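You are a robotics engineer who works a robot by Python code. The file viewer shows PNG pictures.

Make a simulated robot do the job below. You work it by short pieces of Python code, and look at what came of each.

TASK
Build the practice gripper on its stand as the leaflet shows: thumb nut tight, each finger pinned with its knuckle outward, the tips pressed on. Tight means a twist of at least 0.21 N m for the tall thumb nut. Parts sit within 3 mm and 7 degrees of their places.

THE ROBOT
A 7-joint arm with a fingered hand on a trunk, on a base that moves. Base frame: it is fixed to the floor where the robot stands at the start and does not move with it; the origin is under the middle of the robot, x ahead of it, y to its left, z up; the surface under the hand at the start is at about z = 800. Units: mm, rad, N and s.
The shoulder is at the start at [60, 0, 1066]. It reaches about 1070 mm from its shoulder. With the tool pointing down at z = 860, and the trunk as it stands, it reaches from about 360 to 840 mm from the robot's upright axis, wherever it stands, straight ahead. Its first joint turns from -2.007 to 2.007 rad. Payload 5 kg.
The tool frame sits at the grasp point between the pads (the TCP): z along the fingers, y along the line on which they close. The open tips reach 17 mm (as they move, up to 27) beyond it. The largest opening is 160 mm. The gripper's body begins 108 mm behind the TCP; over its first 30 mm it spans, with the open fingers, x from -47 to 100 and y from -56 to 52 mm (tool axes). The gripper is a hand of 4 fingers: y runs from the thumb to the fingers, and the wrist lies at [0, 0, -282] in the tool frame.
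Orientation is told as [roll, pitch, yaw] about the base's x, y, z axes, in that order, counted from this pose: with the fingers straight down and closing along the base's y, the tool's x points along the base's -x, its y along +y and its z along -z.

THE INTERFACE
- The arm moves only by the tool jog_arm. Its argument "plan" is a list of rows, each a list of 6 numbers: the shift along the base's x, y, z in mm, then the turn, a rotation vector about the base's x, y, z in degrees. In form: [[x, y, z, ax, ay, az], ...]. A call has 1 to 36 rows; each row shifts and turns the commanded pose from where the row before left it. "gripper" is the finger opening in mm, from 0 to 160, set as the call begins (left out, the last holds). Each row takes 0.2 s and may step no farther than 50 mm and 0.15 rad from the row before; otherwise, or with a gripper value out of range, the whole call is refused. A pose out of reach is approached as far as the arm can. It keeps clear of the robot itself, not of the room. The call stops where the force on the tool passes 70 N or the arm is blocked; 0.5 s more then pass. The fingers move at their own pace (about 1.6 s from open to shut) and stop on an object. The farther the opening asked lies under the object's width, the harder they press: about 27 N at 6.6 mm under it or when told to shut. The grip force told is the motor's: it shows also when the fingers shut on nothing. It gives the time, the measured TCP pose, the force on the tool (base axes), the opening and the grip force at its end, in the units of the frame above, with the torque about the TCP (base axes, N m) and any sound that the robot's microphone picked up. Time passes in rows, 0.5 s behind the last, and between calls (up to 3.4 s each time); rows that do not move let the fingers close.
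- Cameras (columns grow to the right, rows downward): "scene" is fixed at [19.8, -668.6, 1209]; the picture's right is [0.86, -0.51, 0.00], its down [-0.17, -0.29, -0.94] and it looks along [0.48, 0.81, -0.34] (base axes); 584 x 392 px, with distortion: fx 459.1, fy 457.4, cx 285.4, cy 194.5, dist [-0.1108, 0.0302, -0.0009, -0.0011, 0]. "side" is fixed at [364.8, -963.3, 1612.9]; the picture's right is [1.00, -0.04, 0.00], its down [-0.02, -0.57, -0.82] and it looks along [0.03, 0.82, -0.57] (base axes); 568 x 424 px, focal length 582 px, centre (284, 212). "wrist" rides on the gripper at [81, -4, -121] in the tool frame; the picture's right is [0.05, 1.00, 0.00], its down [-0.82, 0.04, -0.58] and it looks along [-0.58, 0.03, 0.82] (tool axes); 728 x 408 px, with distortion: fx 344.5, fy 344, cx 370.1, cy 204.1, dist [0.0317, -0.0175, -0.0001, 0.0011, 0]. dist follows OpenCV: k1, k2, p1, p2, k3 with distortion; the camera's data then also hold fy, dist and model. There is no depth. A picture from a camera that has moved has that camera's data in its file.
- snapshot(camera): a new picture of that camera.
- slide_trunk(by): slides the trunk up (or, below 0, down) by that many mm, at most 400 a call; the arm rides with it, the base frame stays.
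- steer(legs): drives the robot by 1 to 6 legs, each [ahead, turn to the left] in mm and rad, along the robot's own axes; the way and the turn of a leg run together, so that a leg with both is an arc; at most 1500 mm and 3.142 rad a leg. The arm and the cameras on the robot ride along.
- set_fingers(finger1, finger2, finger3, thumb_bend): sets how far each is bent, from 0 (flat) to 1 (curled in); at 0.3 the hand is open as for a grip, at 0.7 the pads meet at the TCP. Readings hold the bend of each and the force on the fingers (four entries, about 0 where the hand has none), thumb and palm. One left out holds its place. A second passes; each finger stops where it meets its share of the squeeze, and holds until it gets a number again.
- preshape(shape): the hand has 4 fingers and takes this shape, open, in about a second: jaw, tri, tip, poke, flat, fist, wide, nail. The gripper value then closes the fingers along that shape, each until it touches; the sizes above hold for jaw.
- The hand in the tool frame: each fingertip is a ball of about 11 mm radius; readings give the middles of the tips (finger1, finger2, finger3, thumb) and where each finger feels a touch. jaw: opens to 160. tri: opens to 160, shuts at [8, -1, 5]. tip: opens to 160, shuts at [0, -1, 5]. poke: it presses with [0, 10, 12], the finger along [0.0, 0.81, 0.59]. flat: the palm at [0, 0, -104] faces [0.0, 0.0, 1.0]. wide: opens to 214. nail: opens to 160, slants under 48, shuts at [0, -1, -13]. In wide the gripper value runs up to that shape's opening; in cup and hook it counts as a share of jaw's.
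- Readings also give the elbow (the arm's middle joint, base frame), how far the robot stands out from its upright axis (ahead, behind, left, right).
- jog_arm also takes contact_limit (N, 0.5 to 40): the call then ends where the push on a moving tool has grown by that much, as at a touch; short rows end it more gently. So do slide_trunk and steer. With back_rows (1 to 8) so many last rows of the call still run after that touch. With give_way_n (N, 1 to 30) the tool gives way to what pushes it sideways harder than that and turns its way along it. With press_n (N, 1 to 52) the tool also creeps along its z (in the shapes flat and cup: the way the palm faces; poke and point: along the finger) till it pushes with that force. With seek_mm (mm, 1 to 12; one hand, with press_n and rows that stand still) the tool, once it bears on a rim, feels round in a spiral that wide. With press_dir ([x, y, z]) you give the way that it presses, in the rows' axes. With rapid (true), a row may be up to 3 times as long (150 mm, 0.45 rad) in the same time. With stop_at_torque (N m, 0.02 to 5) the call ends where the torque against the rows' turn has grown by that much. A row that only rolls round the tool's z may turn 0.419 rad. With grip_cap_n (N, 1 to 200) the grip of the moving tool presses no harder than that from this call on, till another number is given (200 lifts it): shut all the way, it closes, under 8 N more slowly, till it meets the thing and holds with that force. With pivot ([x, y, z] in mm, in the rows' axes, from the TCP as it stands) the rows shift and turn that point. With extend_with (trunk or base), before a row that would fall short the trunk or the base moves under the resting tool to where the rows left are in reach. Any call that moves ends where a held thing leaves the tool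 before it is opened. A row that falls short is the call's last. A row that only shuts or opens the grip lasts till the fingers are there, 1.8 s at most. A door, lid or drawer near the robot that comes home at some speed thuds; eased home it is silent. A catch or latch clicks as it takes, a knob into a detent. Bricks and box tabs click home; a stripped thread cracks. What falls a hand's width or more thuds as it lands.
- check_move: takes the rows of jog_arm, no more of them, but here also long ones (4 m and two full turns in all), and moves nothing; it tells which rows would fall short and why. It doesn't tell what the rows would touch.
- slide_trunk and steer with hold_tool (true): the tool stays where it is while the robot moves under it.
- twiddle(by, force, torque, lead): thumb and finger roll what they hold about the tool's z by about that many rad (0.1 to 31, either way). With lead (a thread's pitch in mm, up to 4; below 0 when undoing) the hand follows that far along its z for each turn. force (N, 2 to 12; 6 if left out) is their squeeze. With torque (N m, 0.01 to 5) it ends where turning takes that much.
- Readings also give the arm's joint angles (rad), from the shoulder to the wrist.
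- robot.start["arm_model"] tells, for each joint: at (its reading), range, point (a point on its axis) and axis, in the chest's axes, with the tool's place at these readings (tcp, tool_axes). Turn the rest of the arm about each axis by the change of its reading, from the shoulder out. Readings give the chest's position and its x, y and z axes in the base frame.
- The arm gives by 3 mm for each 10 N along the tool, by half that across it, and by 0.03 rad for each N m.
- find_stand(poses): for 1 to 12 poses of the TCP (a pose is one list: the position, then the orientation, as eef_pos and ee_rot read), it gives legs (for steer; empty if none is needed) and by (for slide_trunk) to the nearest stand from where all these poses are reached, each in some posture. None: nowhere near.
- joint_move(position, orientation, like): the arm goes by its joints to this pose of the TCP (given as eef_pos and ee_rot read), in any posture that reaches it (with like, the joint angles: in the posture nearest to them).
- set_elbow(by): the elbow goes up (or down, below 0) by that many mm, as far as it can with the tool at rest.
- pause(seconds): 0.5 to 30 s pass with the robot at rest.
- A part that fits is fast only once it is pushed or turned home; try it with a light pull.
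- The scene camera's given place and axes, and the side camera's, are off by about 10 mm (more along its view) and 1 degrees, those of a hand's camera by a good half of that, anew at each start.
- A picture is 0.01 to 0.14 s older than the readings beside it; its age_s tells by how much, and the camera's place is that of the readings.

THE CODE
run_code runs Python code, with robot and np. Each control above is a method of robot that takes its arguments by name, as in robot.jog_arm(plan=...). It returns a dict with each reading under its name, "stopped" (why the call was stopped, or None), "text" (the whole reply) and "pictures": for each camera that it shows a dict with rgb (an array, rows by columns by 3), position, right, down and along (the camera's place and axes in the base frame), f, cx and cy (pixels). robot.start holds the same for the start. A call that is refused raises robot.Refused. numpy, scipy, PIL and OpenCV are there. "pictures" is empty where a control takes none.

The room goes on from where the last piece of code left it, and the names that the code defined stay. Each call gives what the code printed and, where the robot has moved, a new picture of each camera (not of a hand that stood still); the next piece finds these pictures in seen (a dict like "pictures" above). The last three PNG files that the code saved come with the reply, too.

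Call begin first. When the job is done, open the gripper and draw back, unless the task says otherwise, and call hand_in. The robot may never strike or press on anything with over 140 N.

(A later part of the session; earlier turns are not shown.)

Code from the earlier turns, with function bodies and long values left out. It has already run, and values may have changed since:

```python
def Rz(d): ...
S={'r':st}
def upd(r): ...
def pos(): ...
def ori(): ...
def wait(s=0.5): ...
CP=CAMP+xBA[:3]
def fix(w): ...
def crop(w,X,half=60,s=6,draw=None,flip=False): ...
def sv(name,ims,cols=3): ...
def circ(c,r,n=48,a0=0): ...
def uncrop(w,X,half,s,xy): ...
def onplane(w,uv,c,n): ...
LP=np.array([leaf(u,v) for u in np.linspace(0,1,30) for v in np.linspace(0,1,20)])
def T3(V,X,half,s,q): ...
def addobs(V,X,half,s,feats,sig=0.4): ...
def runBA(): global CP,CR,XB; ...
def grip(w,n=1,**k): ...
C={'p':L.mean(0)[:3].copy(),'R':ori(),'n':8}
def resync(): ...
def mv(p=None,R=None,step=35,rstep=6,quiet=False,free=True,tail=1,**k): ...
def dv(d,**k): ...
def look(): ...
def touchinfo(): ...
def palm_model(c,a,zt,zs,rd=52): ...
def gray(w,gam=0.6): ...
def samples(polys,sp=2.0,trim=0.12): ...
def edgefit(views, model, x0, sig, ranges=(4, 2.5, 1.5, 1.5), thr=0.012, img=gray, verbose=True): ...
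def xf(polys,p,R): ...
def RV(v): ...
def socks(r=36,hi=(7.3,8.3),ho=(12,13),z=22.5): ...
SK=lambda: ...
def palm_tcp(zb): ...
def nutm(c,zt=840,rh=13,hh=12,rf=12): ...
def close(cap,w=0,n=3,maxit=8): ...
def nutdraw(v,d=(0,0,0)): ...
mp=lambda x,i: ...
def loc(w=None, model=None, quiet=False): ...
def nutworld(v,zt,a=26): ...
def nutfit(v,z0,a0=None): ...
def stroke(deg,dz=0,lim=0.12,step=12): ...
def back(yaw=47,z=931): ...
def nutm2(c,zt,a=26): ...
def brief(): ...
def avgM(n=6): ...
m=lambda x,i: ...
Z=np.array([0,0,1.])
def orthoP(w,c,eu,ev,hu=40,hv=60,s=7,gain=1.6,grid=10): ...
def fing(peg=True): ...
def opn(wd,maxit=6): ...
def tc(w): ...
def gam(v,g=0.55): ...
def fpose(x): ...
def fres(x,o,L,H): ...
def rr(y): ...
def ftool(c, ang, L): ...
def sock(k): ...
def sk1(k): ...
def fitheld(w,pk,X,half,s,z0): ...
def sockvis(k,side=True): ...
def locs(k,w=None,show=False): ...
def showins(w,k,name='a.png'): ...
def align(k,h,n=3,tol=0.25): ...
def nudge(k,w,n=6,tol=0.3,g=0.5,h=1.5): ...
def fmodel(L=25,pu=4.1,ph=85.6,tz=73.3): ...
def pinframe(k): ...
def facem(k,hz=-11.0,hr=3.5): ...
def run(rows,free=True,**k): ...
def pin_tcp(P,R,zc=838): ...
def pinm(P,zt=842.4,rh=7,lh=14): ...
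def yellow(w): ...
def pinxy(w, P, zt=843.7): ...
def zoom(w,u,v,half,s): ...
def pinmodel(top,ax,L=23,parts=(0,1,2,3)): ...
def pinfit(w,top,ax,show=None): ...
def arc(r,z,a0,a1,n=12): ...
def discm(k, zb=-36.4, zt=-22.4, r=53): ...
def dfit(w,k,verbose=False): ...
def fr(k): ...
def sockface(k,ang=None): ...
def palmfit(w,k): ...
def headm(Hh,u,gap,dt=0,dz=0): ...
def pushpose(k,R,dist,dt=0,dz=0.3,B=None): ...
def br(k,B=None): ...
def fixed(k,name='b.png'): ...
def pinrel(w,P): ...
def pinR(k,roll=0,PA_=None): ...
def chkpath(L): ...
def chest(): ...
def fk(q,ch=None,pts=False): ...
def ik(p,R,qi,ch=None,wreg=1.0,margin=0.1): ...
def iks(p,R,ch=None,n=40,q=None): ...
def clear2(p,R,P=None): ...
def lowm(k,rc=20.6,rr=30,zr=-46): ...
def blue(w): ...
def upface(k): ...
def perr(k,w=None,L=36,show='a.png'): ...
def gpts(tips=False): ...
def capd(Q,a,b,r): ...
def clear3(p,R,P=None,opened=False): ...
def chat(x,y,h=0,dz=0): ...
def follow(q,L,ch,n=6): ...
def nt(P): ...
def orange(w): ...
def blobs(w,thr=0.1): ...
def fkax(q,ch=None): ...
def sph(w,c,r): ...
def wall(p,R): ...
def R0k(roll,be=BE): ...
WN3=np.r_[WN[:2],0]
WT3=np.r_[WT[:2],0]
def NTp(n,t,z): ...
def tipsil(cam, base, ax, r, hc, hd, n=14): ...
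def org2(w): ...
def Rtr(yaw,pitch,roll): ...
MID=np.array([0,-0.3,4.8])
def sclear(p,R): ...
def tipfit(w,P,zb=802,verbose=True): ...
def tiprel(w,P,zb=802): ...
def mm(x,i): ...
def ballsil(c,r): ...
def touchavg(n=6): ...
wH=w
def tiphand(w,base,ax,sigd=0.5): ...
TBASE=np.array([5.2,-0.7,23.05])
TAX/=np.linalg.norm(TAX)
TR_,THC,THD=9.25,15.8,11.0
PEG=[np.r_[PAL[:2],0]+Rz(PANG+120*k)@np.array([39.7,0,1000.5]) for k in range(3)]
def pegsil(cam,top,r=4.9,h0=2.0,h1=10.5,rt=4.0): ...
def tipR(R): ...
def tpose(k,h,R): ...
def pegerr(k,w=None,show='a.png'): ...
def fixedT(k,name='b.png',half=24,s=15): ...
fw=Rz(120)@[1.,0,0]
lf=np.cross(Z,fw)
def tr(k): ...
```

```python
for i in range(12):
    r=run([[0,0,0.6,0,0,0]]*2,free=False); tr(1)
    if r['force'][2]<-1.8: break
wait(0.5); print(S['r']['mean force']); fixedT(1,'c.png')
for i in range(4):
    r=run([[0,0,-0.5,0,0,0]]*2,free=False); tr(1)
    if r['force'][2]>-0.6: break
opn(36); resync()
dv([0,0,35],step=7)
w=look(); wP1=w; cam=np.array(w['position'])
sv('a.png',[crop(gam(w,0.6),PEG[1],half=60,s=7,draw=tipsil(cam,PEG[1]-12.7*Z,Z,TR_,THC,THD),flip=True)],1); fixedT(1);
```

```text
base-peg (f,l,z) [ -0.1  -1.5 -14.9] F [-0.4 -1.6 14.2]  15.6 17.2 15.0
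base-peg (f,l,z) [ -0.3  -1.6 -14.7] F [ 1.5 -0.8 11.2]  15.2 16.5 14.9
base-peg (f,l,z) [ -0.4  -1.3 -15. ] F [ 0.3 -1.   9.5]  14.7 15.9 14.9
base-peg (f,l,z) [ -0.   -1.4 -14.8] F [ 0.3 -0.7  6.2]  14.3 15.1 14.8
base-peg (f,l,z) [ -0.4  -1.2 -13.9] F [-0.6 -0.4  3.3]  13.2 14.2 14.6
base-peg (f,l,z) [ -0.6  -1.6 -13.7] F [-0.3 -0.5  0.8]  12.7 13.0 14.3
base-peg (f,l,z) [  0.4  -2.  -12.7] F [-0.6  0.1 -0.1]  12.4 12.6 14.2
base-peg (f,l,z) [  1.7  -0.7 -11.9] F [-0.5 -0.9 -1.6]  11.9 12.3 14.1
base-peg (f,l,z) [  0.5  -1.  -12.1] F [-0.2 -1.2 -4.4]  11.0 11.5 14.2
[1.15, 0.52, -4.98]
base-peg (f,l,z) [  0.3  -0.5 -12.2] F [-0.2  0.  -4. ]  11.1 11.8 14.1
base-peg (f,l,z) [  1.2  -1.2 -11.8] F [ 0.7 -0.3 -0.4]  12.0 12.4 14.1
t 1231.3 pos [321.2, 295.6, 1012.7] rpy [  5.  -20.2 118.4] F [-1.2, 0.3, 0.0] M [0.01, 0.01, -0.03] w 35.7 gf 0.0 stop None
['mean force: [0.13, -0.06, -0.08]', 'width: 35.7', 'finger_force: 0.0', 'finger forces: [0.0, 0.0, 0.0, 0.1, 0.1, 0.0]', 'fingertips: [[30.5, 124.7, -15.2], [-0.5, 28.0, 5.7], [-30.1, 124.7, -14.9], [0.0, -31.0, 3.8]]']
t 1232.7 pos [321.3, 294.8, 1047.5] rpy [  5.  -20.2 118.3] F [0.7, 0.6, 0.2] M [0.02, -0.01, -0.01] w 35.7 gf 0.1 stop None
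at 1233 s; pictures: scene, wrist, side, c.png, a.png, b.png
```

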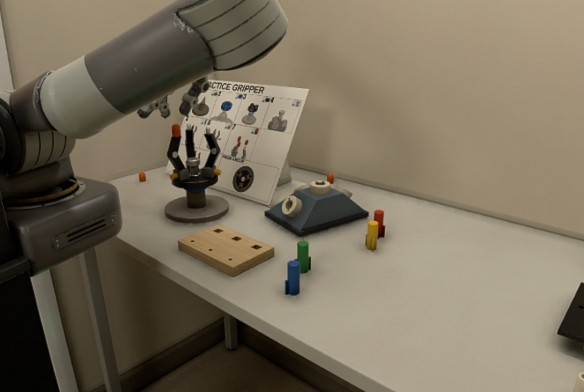

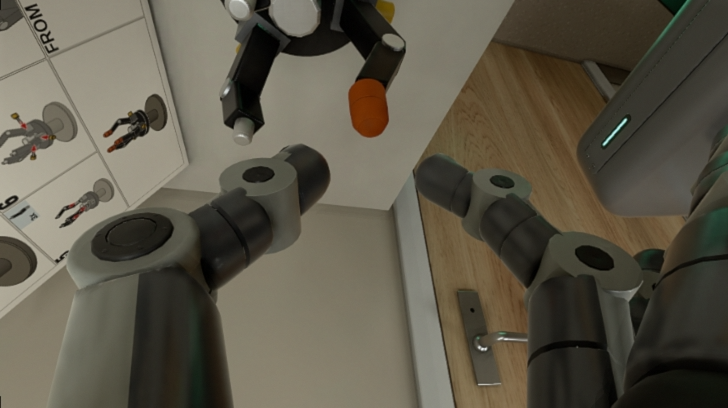

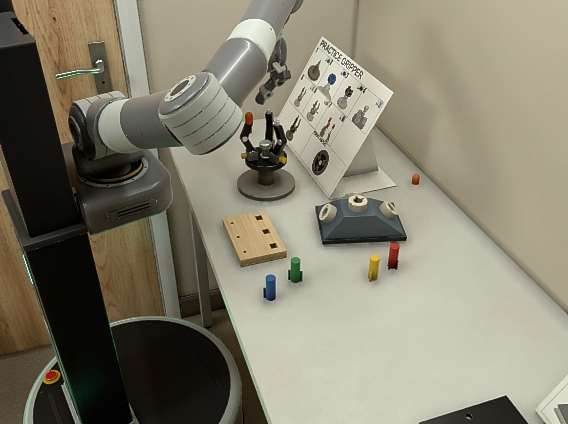

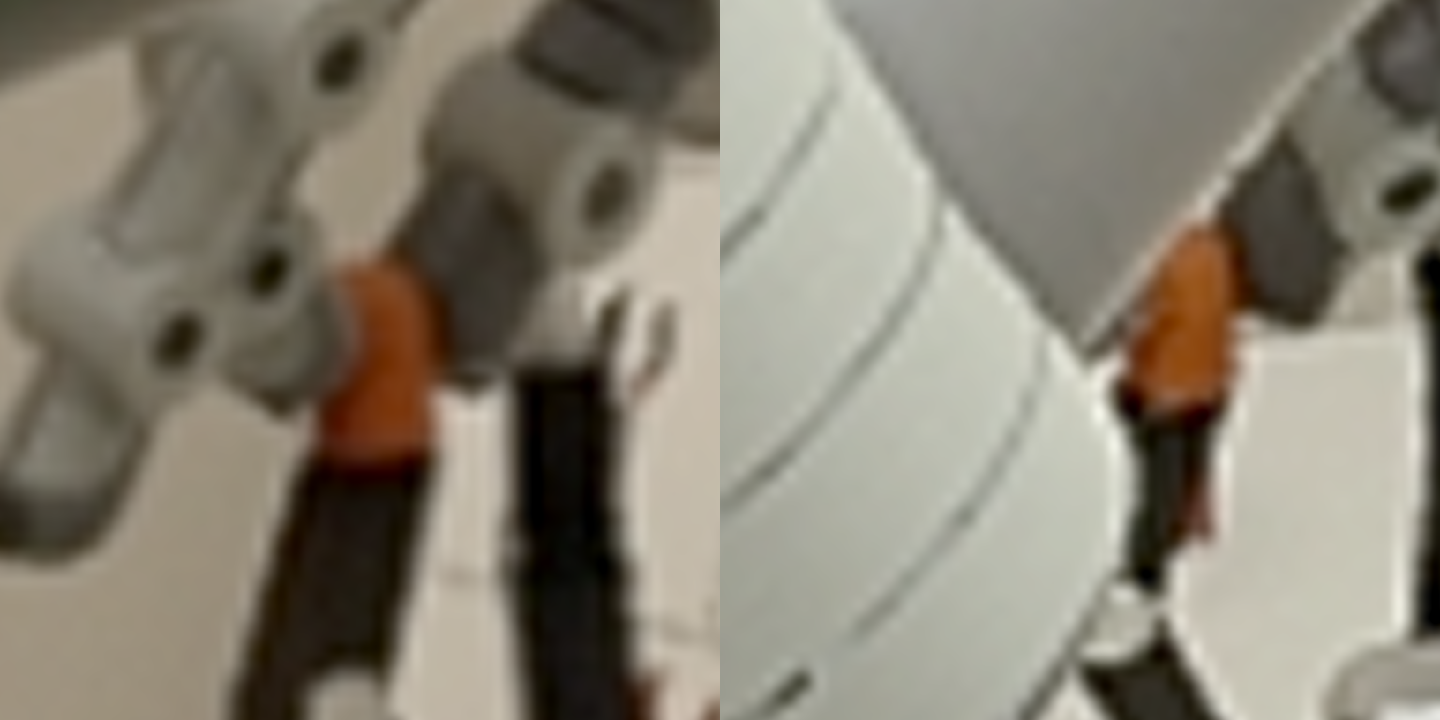

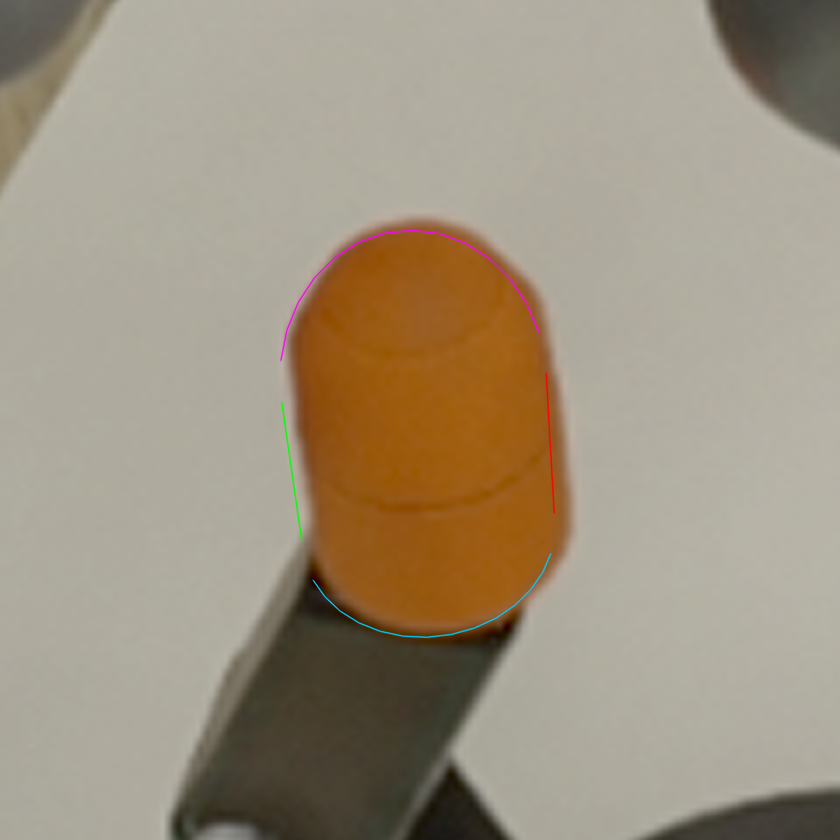

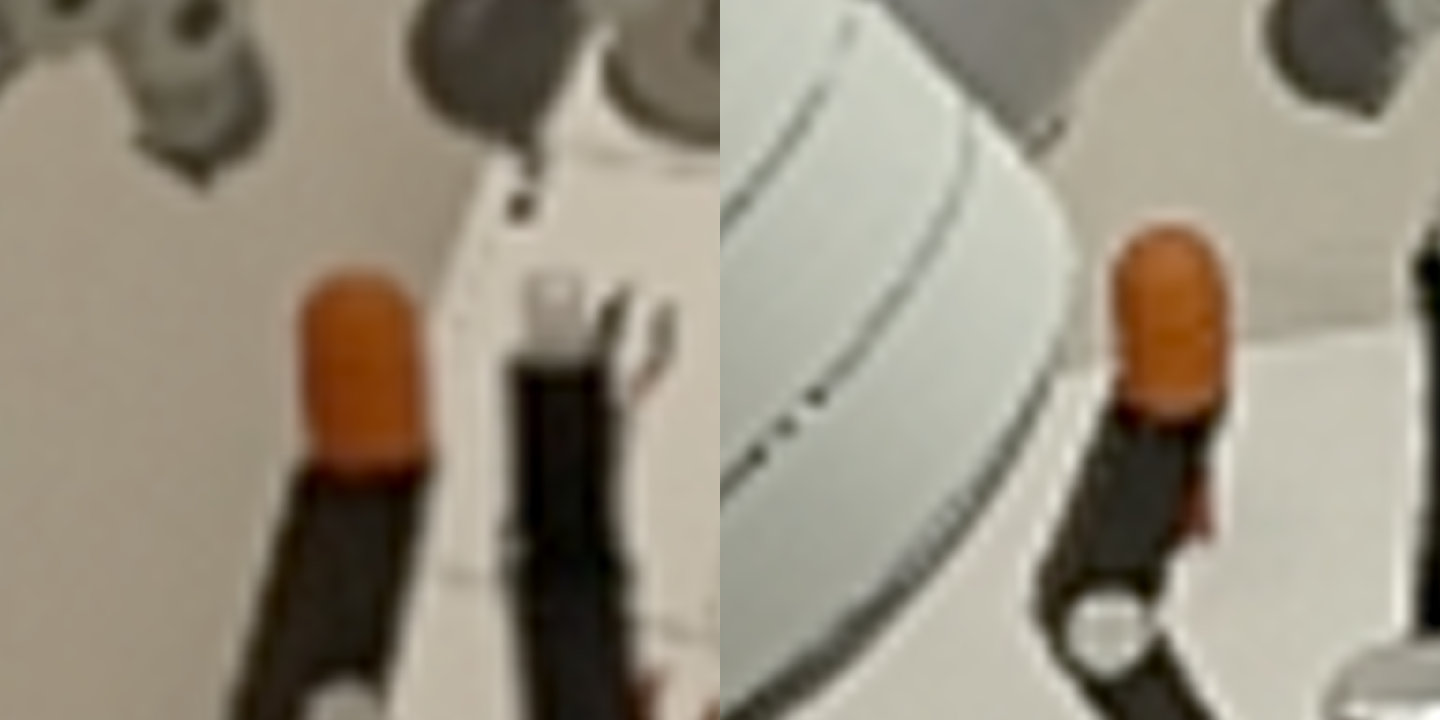

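```python
GP=gpts(True)
def armclear(q=None):
    q=np.array(S['r']['joint angles']) if q is None else q
    P,A,tp=fkax(q); el=P[3]; Wc=P[5]
    return {'fore-grip':int(capd(GP,el,Wc,60)),'fore-leaf':int(capd(LP,el,Wc,60)),'upper-grip':int(capd(GP,P[1],el,80)),'elbow':el.round().tolist()}
Rc_=Rtr(115,-20,4.5); fw=Rz(115)@[1.,0,0]; lf=np.cross(Z,fw)
tA=np.array([307.3,607.5]); pg=np.r_[tA,818.5]+fw*1.2-Rc_@MID; print(sclear(pg,Rc_))
dv([0,0,30],step=15,quiet=True)
mv(np.array([270,430,1078.]),Rc_,step=25,quiet=True)
upd(robot.set_elbow(by=80)); resync(); print(armclear(),S['r']['joint angles'])
L=[(np.array([295,560,980.]),Rc_),(pg+[0,0,50]-WT3*10,Rc_),(pg+[0,0,26],Rc_),(pg,Rc_)]
print([sclear(p,R) for p,R in L],[min(clear3(p,R,GP,True).values()) for p,R in L]); r=chkpath(L)
if 'every row is in reach' in r['text']:
    mv(*L[0],step=20,quiet=True); print(armclear())
    mv(*L[1],step=12,contact_limit=4,quiet=True); print(armclear())
    mv(*L[2],step=6,tail=2,contact_limit=3); print(armclear())
    w=look(); x,e=tiprel(w,tA,800.5)
    sv('a.png',[crop(gam(w,0.7),np.r_[tA,815],half=60,s=7,draw=tipsil(np.array(w['position']),np.r_[x,800.5],Z,TR_,THC,THD),flip=True)],1)
```

```text
{'N': (48, 0), 'E': (271, 14), 'tab': (np.float64(2.0), 1), 'leaf': (12, 10)}
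{'fore-grip': 267, 'fore-leaf': 345, 'upper-grip': 243, 'elbow': [250.0, -35.0, 1342.0]} [1.293, 0.833, 1.972, 2.086, -0.908, 1.475, -2.604]
[{'N': (89, 0), 'E': (296, 14), 'tab': (np.float64(159.0), 1), 'leaf': (114, 10)}, {'N': (58, 0), 'E': (271, 14), 'tab': (np.float64(52.0), 1), 'leaf': (37, 10)}, {'N': (48, 0), 'E': (271, 14), 'tab': (np.float64(28.0), 1), 'leaf': (25, 10)}, {'N': (48, 0), 'E': (271, 14), 'tab': (np.float64(2.0), 1), 'leaf': (12, 10)}] [82, 87, 89, 88]
5 every row is in reach
fingertips at the last pose, as now bent (base frame): [[210.0, 523.0, 838.0], [282.0, 596.0, 821.0], [187.0, 575.0, 859.0], [335.0, 620.0, 819.0]]
{'fore-grip': 195, 'fore-leaf': 235, 'upper-grip': 206, 'elbow': [318.0, 95.0, 1326.0]}
{'fore-grip': 114, 'fore-leaf': 145, 'upper-grip': 164, 'elbow': [358.0, 150.0, 1275.0]}
t 1246.0 pos [309.1, 607.0, 849.3] rpy [  4.8 -20.  113.7] F [-0.7, -0.1, -0.1] M [0.0, 0.0, 0.04] w 35.7 gf 0.1 stop None
{'fore-grip': 99, 'fore-leaf': 134, 'upper-grip': 154, 'elbow': [363.0, 163.0, 1264.0]}
fit [306.65 609.98] n 38 med px 0.24038053564741418 sd [0.05 0.06]
tip-mid world [-0.84  1.06  0.  ] mid z 845.0 in tool [-1.23  0.31  0.47]
at 1247 s; pictures: scene, wrist, side, a.png
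```

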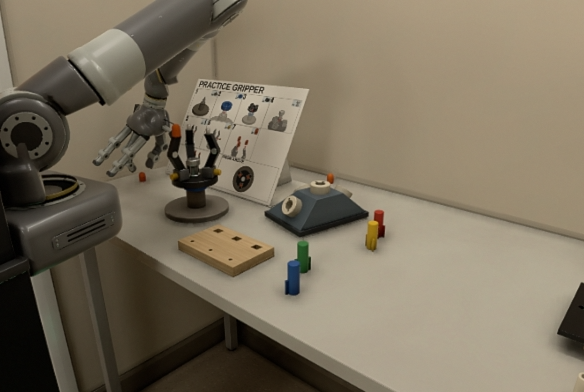

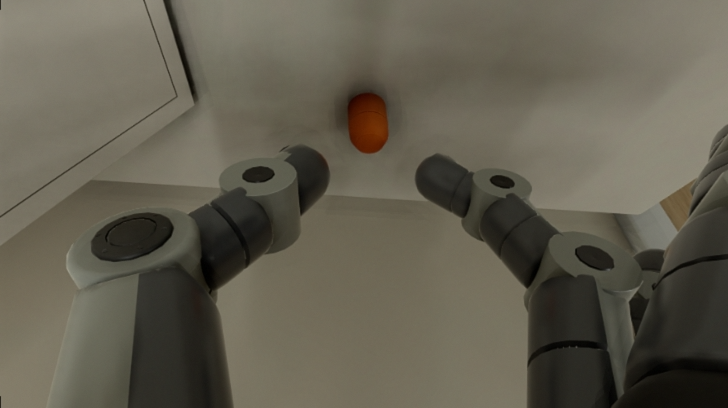

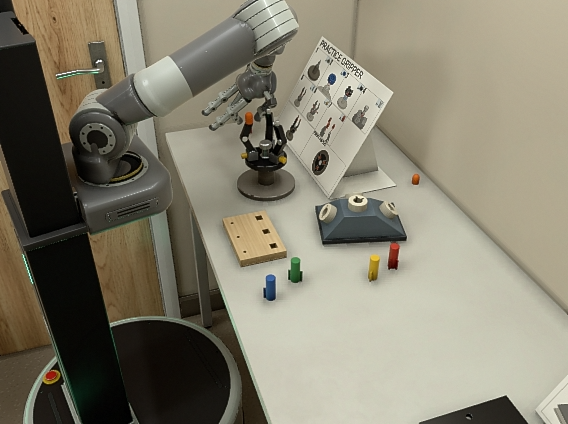

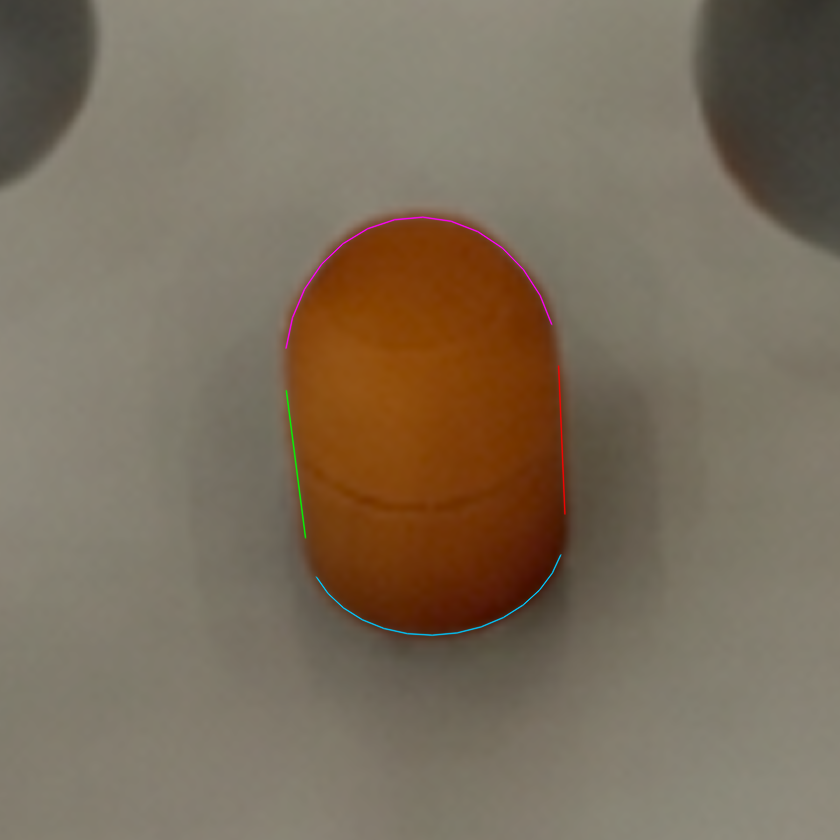

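```python
dv([0.4*e[0],0.4*e[1],-20],step=4,tail=2,contact_limit=2.5)
w=look(); x,e=tiprel(w,tA,800.5)
dv([0.4*e[0],0.4*e[1],823.8-C['p'][2]],step=1.5,tail=2,contact_limit=2); touchinfo()
w=look(); x,e=tiprel(w,tA,800.5)
sv('a.png',[crop(gam(tc(w),0.7),TBASE+13*TAX,half=60,s=7,draw=tipsil(CP,TBASE,TAX,TR_,THC,THD),flip=True)],1)
```

```text
t 1248.3 pos [309.6, 608.4, 829.0] rpy [  4.8 -20.  113.7] F [-0.8, -0.6, 0.6] M [0.01, 0.01, 0.01] w 35.7 gf 0.0 stop None
fit [307.48 608.9 ] n 35 med px 0.3192370858406396 sd [0.06 0.06]
tip-mid world [-1.26 -0.91  0.  ] mid z 824.7 in tool [0.31 1.53 0.01]
t 1250.2 pos [306.9, 608.0, 822.8] rpy [  4.8 -20.  113.7] F [0.7, -0.2, 1.1] M [0.01, -0.01, -0.01] w 35.7 gf 0.0 stop None
['mean force: [-0.09, -0.41, -0.32]', 'width: 35.7', 'finger_force: 0.0', 'finger forces: [0.1, 0.0, 0.0, 0.1, 0.0, 0.1]', 'fingertips: [[30.5, 124.7, -15.2], [-0.5, 28.0, 5.7], [-30.1, 124.7, -14.9], [0.0, -31.0, 3.8]]']
fit [306.59 608.18] n 33 med px 0.17180712501941825 sd [0.05 0.05]
tip-mid world [ 0.59 -1.95  0.  ] mid z 818.4 in tool [ 1.9   0.3  -0.67]
at 1251 s; pictures: scene, wrist, side, a.png
```

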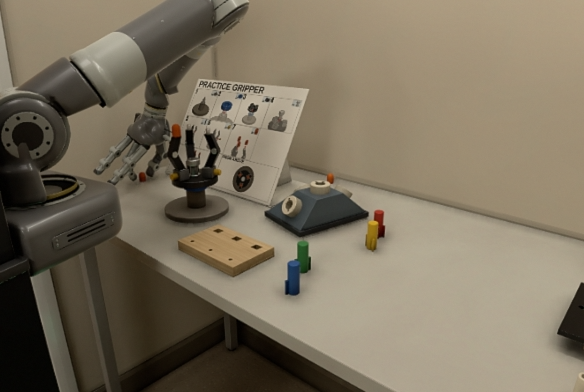

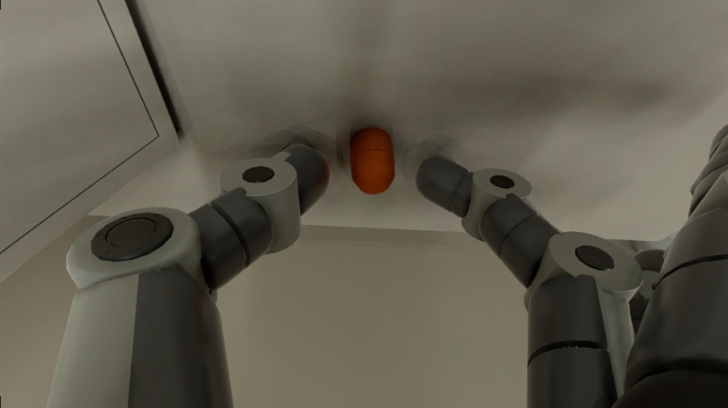

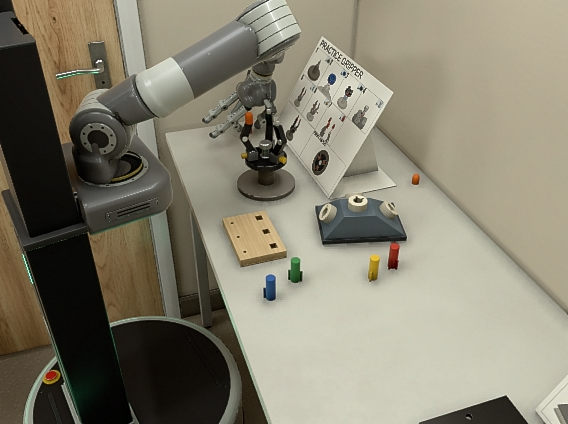

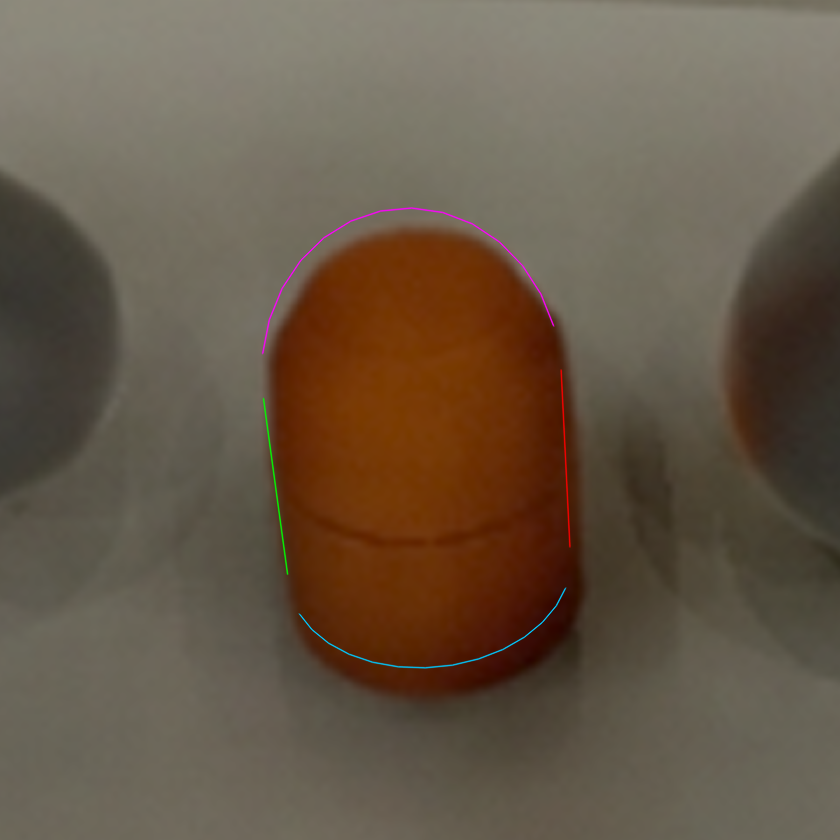

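```python
dv(-2.0*fw,tail=2,quiet=True)
w=look(); x,e=tiprel(w,tA,800.5)
if abs(e@fw-0.4)>1.0:
    dv(0.7*(e@fw-0.4)*fw,tail=2,quiet=True); w=look(); x,e=tiprel(w,tA,800.5)
i0=crop(gam(tc(w),0.7),TBASE+13*TAX,half=45,s=9,draw=tipsil(CP,TBASE,TAX,TR_,THC,THD),flip=True)
if abs(e@fw-0.4)<1.3:
    close(5); close(9); touchavg(3)
    dv([0,0,12],step=3,quiet=True); dv(np.array([0,0,45])-WT3*15-WN3*25,step=10); touchavg(4)
    w=look(); wH2=w
    b,a=tiphand(w,TBASE,TAX,0.5); print(b,a); print(tiphand(wH,TBASE,TAX,0.5))
    sv('a.png',[i0,crop(gam(tc(w),0.7),TBASE+13*TAX,half=45,s=9,draw=tipsil(CP,TBASE,TAX,TR_,THC,THD),flip=True)],2)
```

```text
fit [307.01 608.84] n 33 med px 0.10548772326440012 sd [0.05 0.05]
tip-mid world [-0.38  1.06  0.  ] mid z 819.7 in tool [-1.06 -0.11  0.38]
t 1254.0 pos [308.5, 606.4, 823.7] rpy [  4.8 -20.  113.7] F [-0.5, -0.7, -0.3] M [0.0, -0.03, -0.03] w 12.9 gf 5.2 stop None
['mean force: [0.07, 0.28, 0.12]', 'width: 12.9', 'finger_force: 5.2', 'finger forces: [0.1, 4.9, 0.0, 0.1, 4.9, 0.0]', 'fingertips: [[29.7, 107.3, -2.4], [-0.1, 16.8, 6.7], [-30.2, 105.0, -0.6], [-0.3, -19.7, 3.9]]', 'touch: [-, [-0.7, 8.3, 6.7], -, [1.6, -10.0, 4.6]]']
t 1254.8 pos [308.5, 606.4, 823.7] rpy [  4.8 -20.  113.7] F [-0.6, 0.0, 0.4] M [0.02, -0.02, -0.01] w 12.5 gf 9.1 stop None
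['mean force: [0.01, -0.17, -0.05]', 'width: 12.5', 'finger_force: 9.1', 'finger forces: [0.0, 8.2, 0.0, 0.1, 8.1, 0.0]', 'fingertips: [[30.4, 94.7, 3.5], [0.0, 16.4, 6.3], [-31.1, 95.1, 4.3], [-0.3, -19.7, 3.9]]', 'touch: [-, [0.3, 8.2, 6.4], -, [0.5, -10.7, 5.7]]']
touch [ -0.07   8.     6.77   1.27 -10.23   4.73] rel [-0.07 -8.4   0.47] [1.57 9.47 0.83] tips [ 0.  16.4  6.3] [ -0.3 -19.7   3.9] 3
t 1259.0 pos [288.3, 583.5, 882.2] rpy [  4.6 -19.9 113.6] F [-0.5, 0.7, 0.0] M [-0.01, -0.01, 0.02] w 12.5 gf 9.1 stop None
touch [ -0.08   8.5    7.08   0.62 -10.05   5.03] rel [-0.08 -7.9   0.78] [0.92 9.65 1.13] tips [ 0.  16.4  6.3] [ -0.3 -19.7   3.9] 4
fit [-0.35 -1.47 -0.17 -0.8  -0.57] n 34 med px 0.09915922279273266 sd [0.5  0.12 0.37 1.02 0.52]
[ 5.33 -2.01 23.07] [-0.33  0.07 -0.94]
fit [-0.29 -0.    0.55  0.28  0.11] n 33 med px 0.07433017826452405 sd [0.47 0.11 0.34 1.   0.45]
(array([ 5.36, -0.69, 22.4 ]), array([-0.35,  0.08, -0.93]))
at 1262 s; pictures: scene, wrist, side, a.png
```

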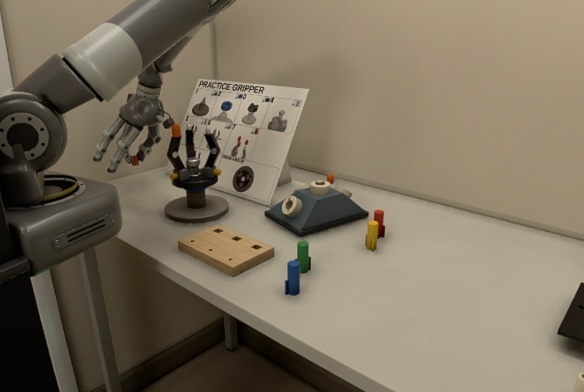

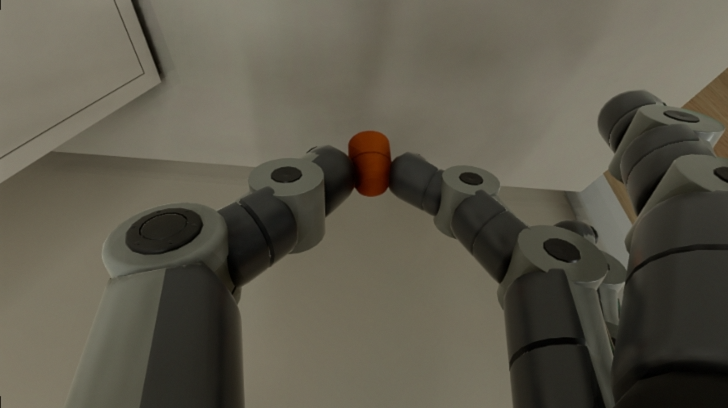

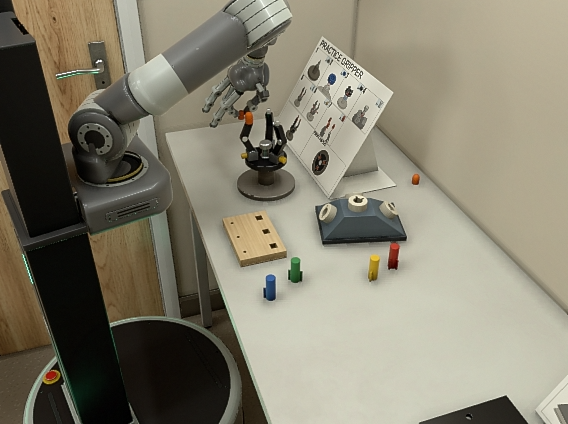

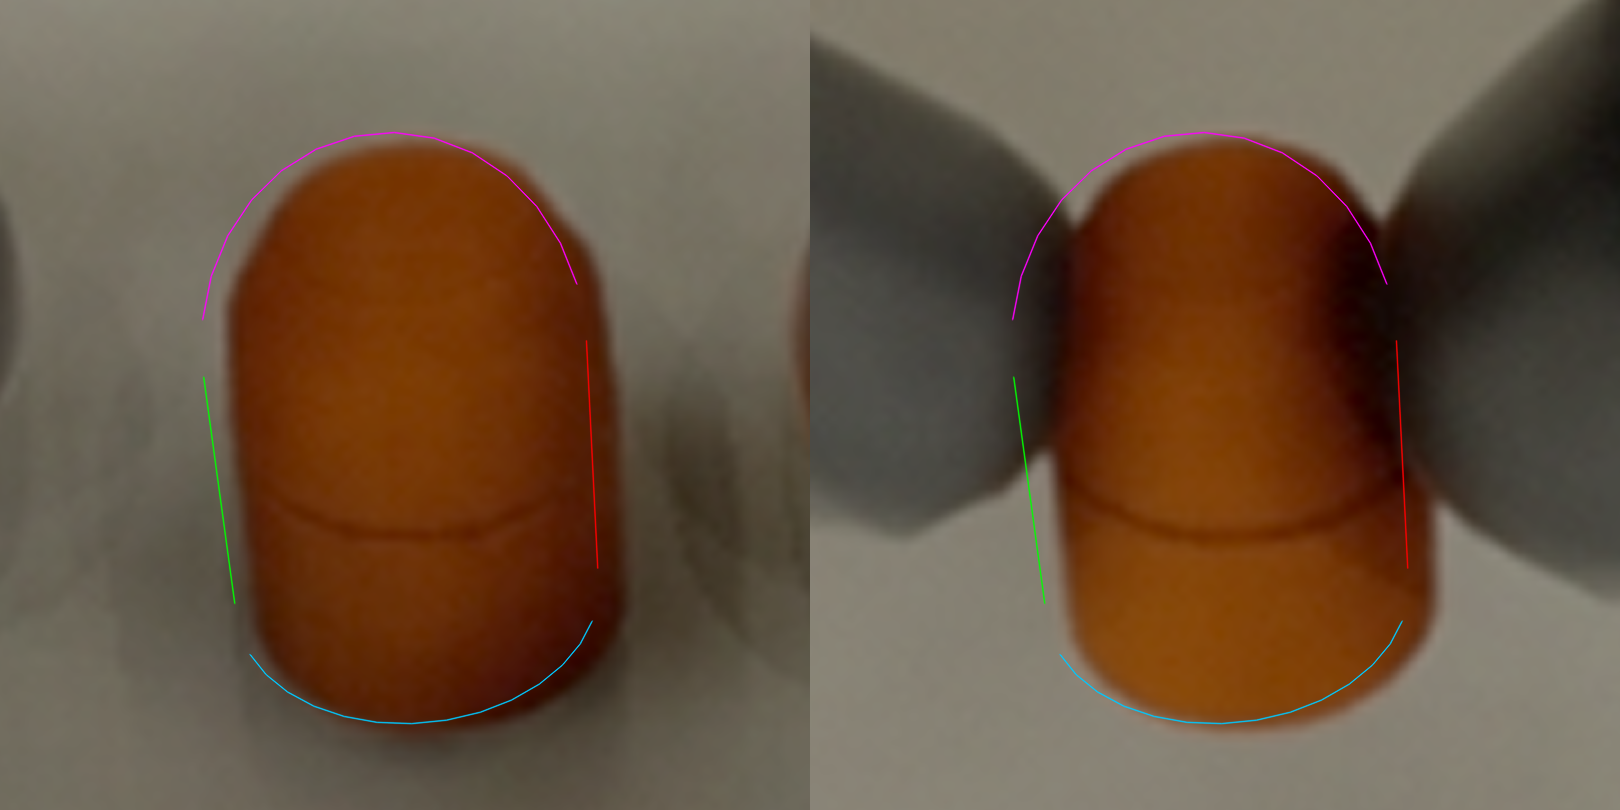

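```python
TBASE=np.array([5.4,-2.0,23.2]); TAX=np.array([-0.335,0.072,-0.94]); TAX/=np.linalg.norm(TAX)
RT=tipR(Rtr(80,-20,4.5)); k=0; fw=Rz(80)@[1.,0,0]; lf=np.cross(Z,fw)
L=[(np.array([290,520,1000.]),Rc_),(np.array([320,440,1075.]),Rtr(95,-20,4.5)),(tpose(k,40,RT),RT),(tpose(k,14,RT),RT),(tpose(k,-14,RT),RT)]
T1=np.array([PEG[1]+[0,0,h] for h in(-8,0,8)])
print([sclear(p,R)['leaf'] for p,R in L],clear3(*L[-1],T1),clear3(*L[-1],T1,True)); r=chkpath(L)
if 'every row is in reach' in r['text']:
    for p,R in L[:3]: mv(p,R,step=20,rstep=6,quiet=True)
    mv(*L[3],step=7,tail=2,contact_limit=3); print(S['r']['joint angles'],armclear())
    w=pegerr(k); fixedT(k); print(tiphand(w,TBASE,TAX))
```

```text
[(138, 10), (180, 10), (174, 10), (161, 10), (147, 10)] {'idle': 39, 'thumb': 71, 'body': 85, 'cam': 81} {'idle': 55, 'thumb': 71, 'body': 85, 'cam': 81}
5 every row is in reach
fingertips at the last pose, as now bent (base frame): [[266.0, 334.0, 1004.0], [349.0, 349.0, 1006.0], [277.0, 390.0, 1024.0], [385.0, 341.0, 1006.0]]
t 1268.5 pos [365.7, 343.7, 1040.0] rpy [  4.2 -19.7  78.5] F [-0.8, -0.8, -0.3] M [-0.03, 0.0, -0.02] w 12.5 gf 9.2 stop None
[1.646, 0.81, 1.95, 2.185, -0.935, 1.271, -2.229] {'fore-grip': 233, 'fore-leaf': 317, 'upper-grip': 248, 'elbow': [177.0, -97.0, 1346.0]}
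fit [ 0.47 -0.71] n 32 med px 0.3719860390752065 sd [0.08 0.06]
peg-tip (depth,left,z) [ -0.47   0.51 -15.23] by reading [-0.94  1.23] by cmd [-0.05  0.15]
fit [ 0.33 -0.13 -0.15 -0.83 -0.21] n 34 med px 0.08355822582044851 sd [0.49 0.11 0.37 0.98 0.47]
(array([ 4.9 , -2.08, 23.52]), array([-0.32,  0.07, -0.94]))
at 1269 s; pictures: scene, wrist, side, a.png, b.png
```

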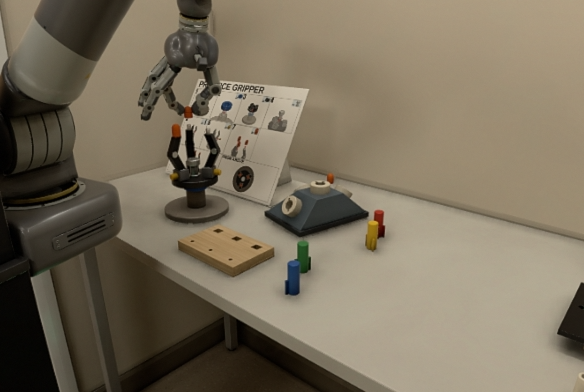

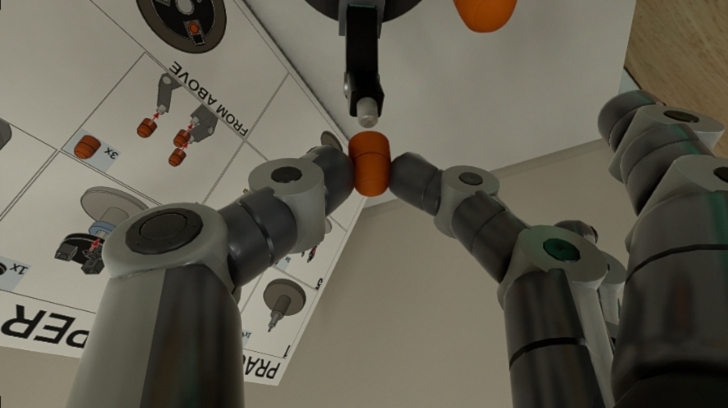

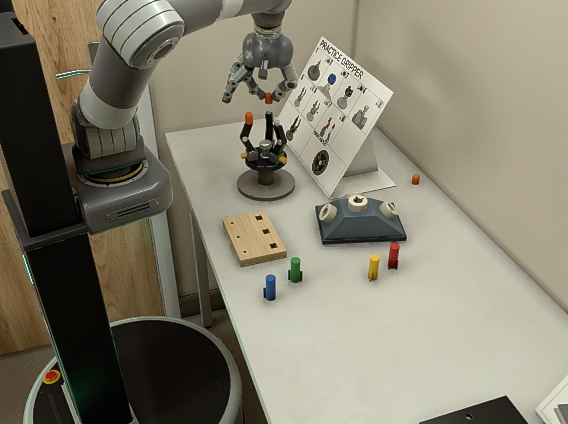

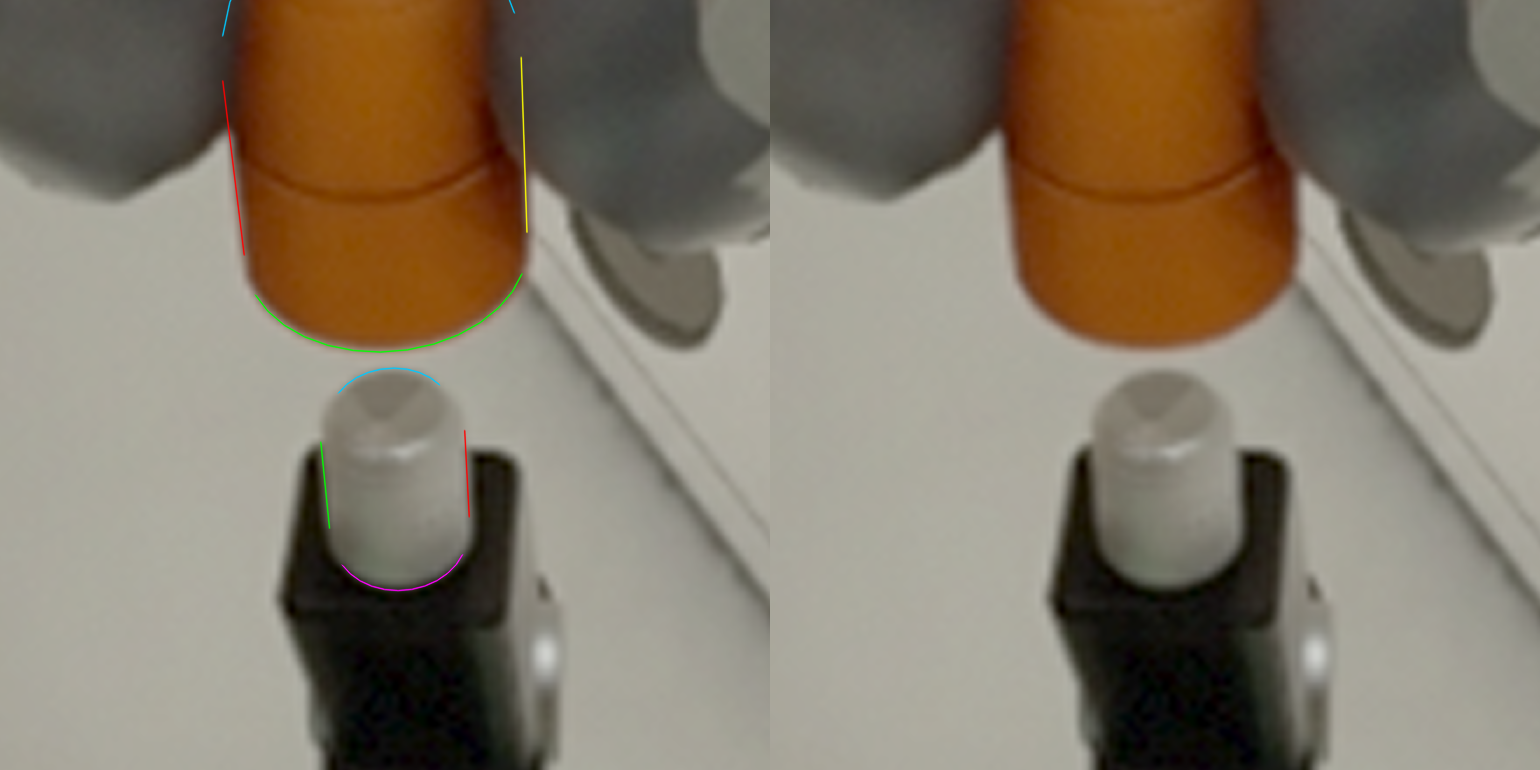

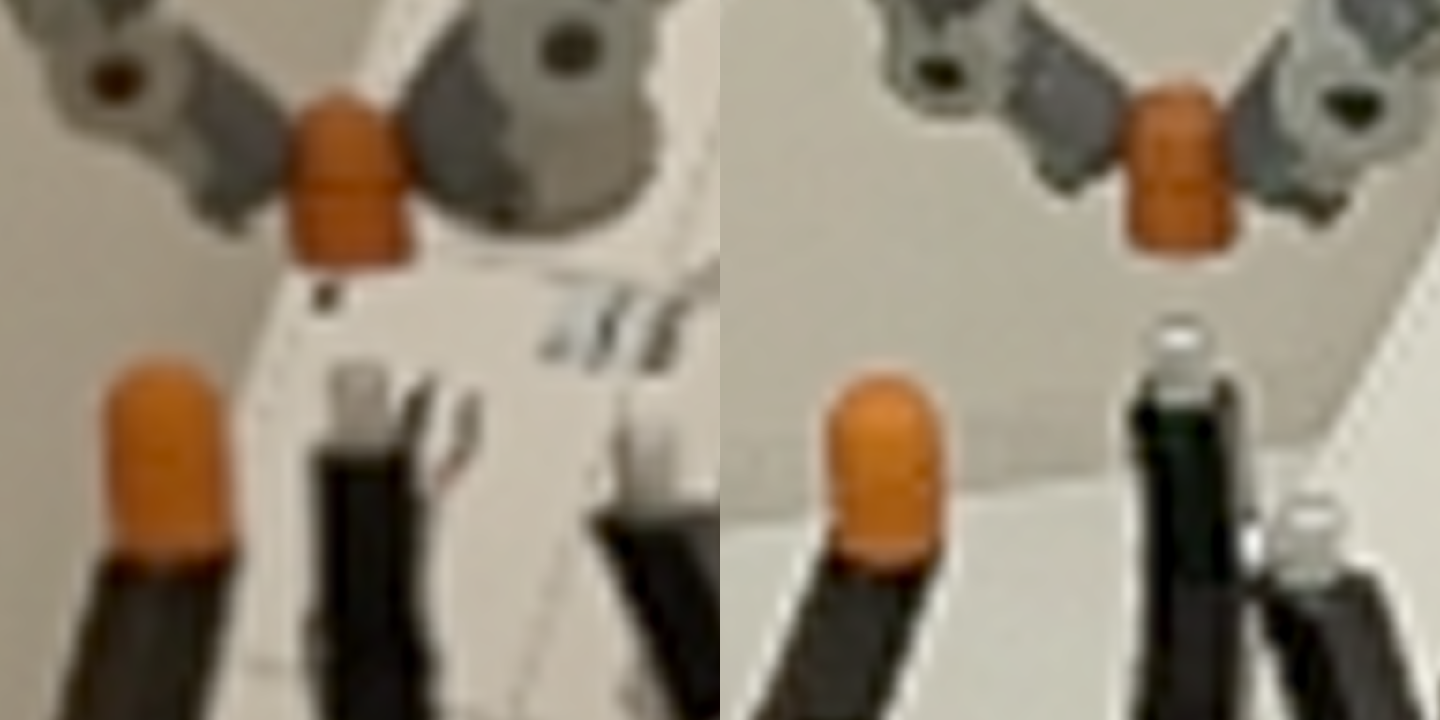

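```python
dv(0.3*lf-9*Z,step=3,tail=2,quiet=True); tr(k)
w=pegerr(k,show='c.png'); e=w['e']
dv(0.5*(e@lf)*lf+0.4*(e@fw+0.6)*fw-1.5*Z,tail=1,quiet=True); tr(k)
for i in range(4):
    r=run([[0,0,-1,0,0,0]]*4,contact_limit=2.5,free=False); tr(k)
    if r['stopped']: break
w=pegerr(k); fixedT(k);
```

```text
base-peg (f,l,z) [ 1.2 -1.5  5.4] F [1.  0.4 0.6]  8.0 8.1 12.5
fit [-0.08 -0.06] n 22 med px 0.24774132555092523 sd [0.07 0.07]
peg-tip (depth,left,z) [-1.11  0.56 -5.5 ] by reading [-1.03  0.62] by cmd [-0.24  0.15]
base-peg (f,l,z) [-0.5 -0.   4.1] F [-0.2  0.7 -0.2]  8.0 8.0 12.5
base-peg (f,l,z) [0.5 0.5 1.7] F [-0.3 -0.6  0.2]  8.1 8.1 12.5
base-peg (f,l,z) [-1.2  0.5 -2.9] F [-0.6  0.4  1.1]  8.4 8.4 12.5
base-peg (f,l,z) [-0.8  1.1 -5.6] F [-0.1 -0.9  3.6]  8.8 8.9 12.5
base-peg (f,l,z) [-0.5  0.6 -8. ] F [-0.6  0.2  0.6] stopped in row 3: th 8.7 8.5 12.5
fit [-0.08 -0.56] n 9 med px 0.3603781571367086 sd [0.11 0.26]
peg-tip (depth,left,z) [-0.1  -0.7   7.55] by reading [-0.02 -0.14] by cmd [ 0.43 -0.65]
at 1276 s; pictures: scene, wrist, side, c.png, a.png, b.png
```

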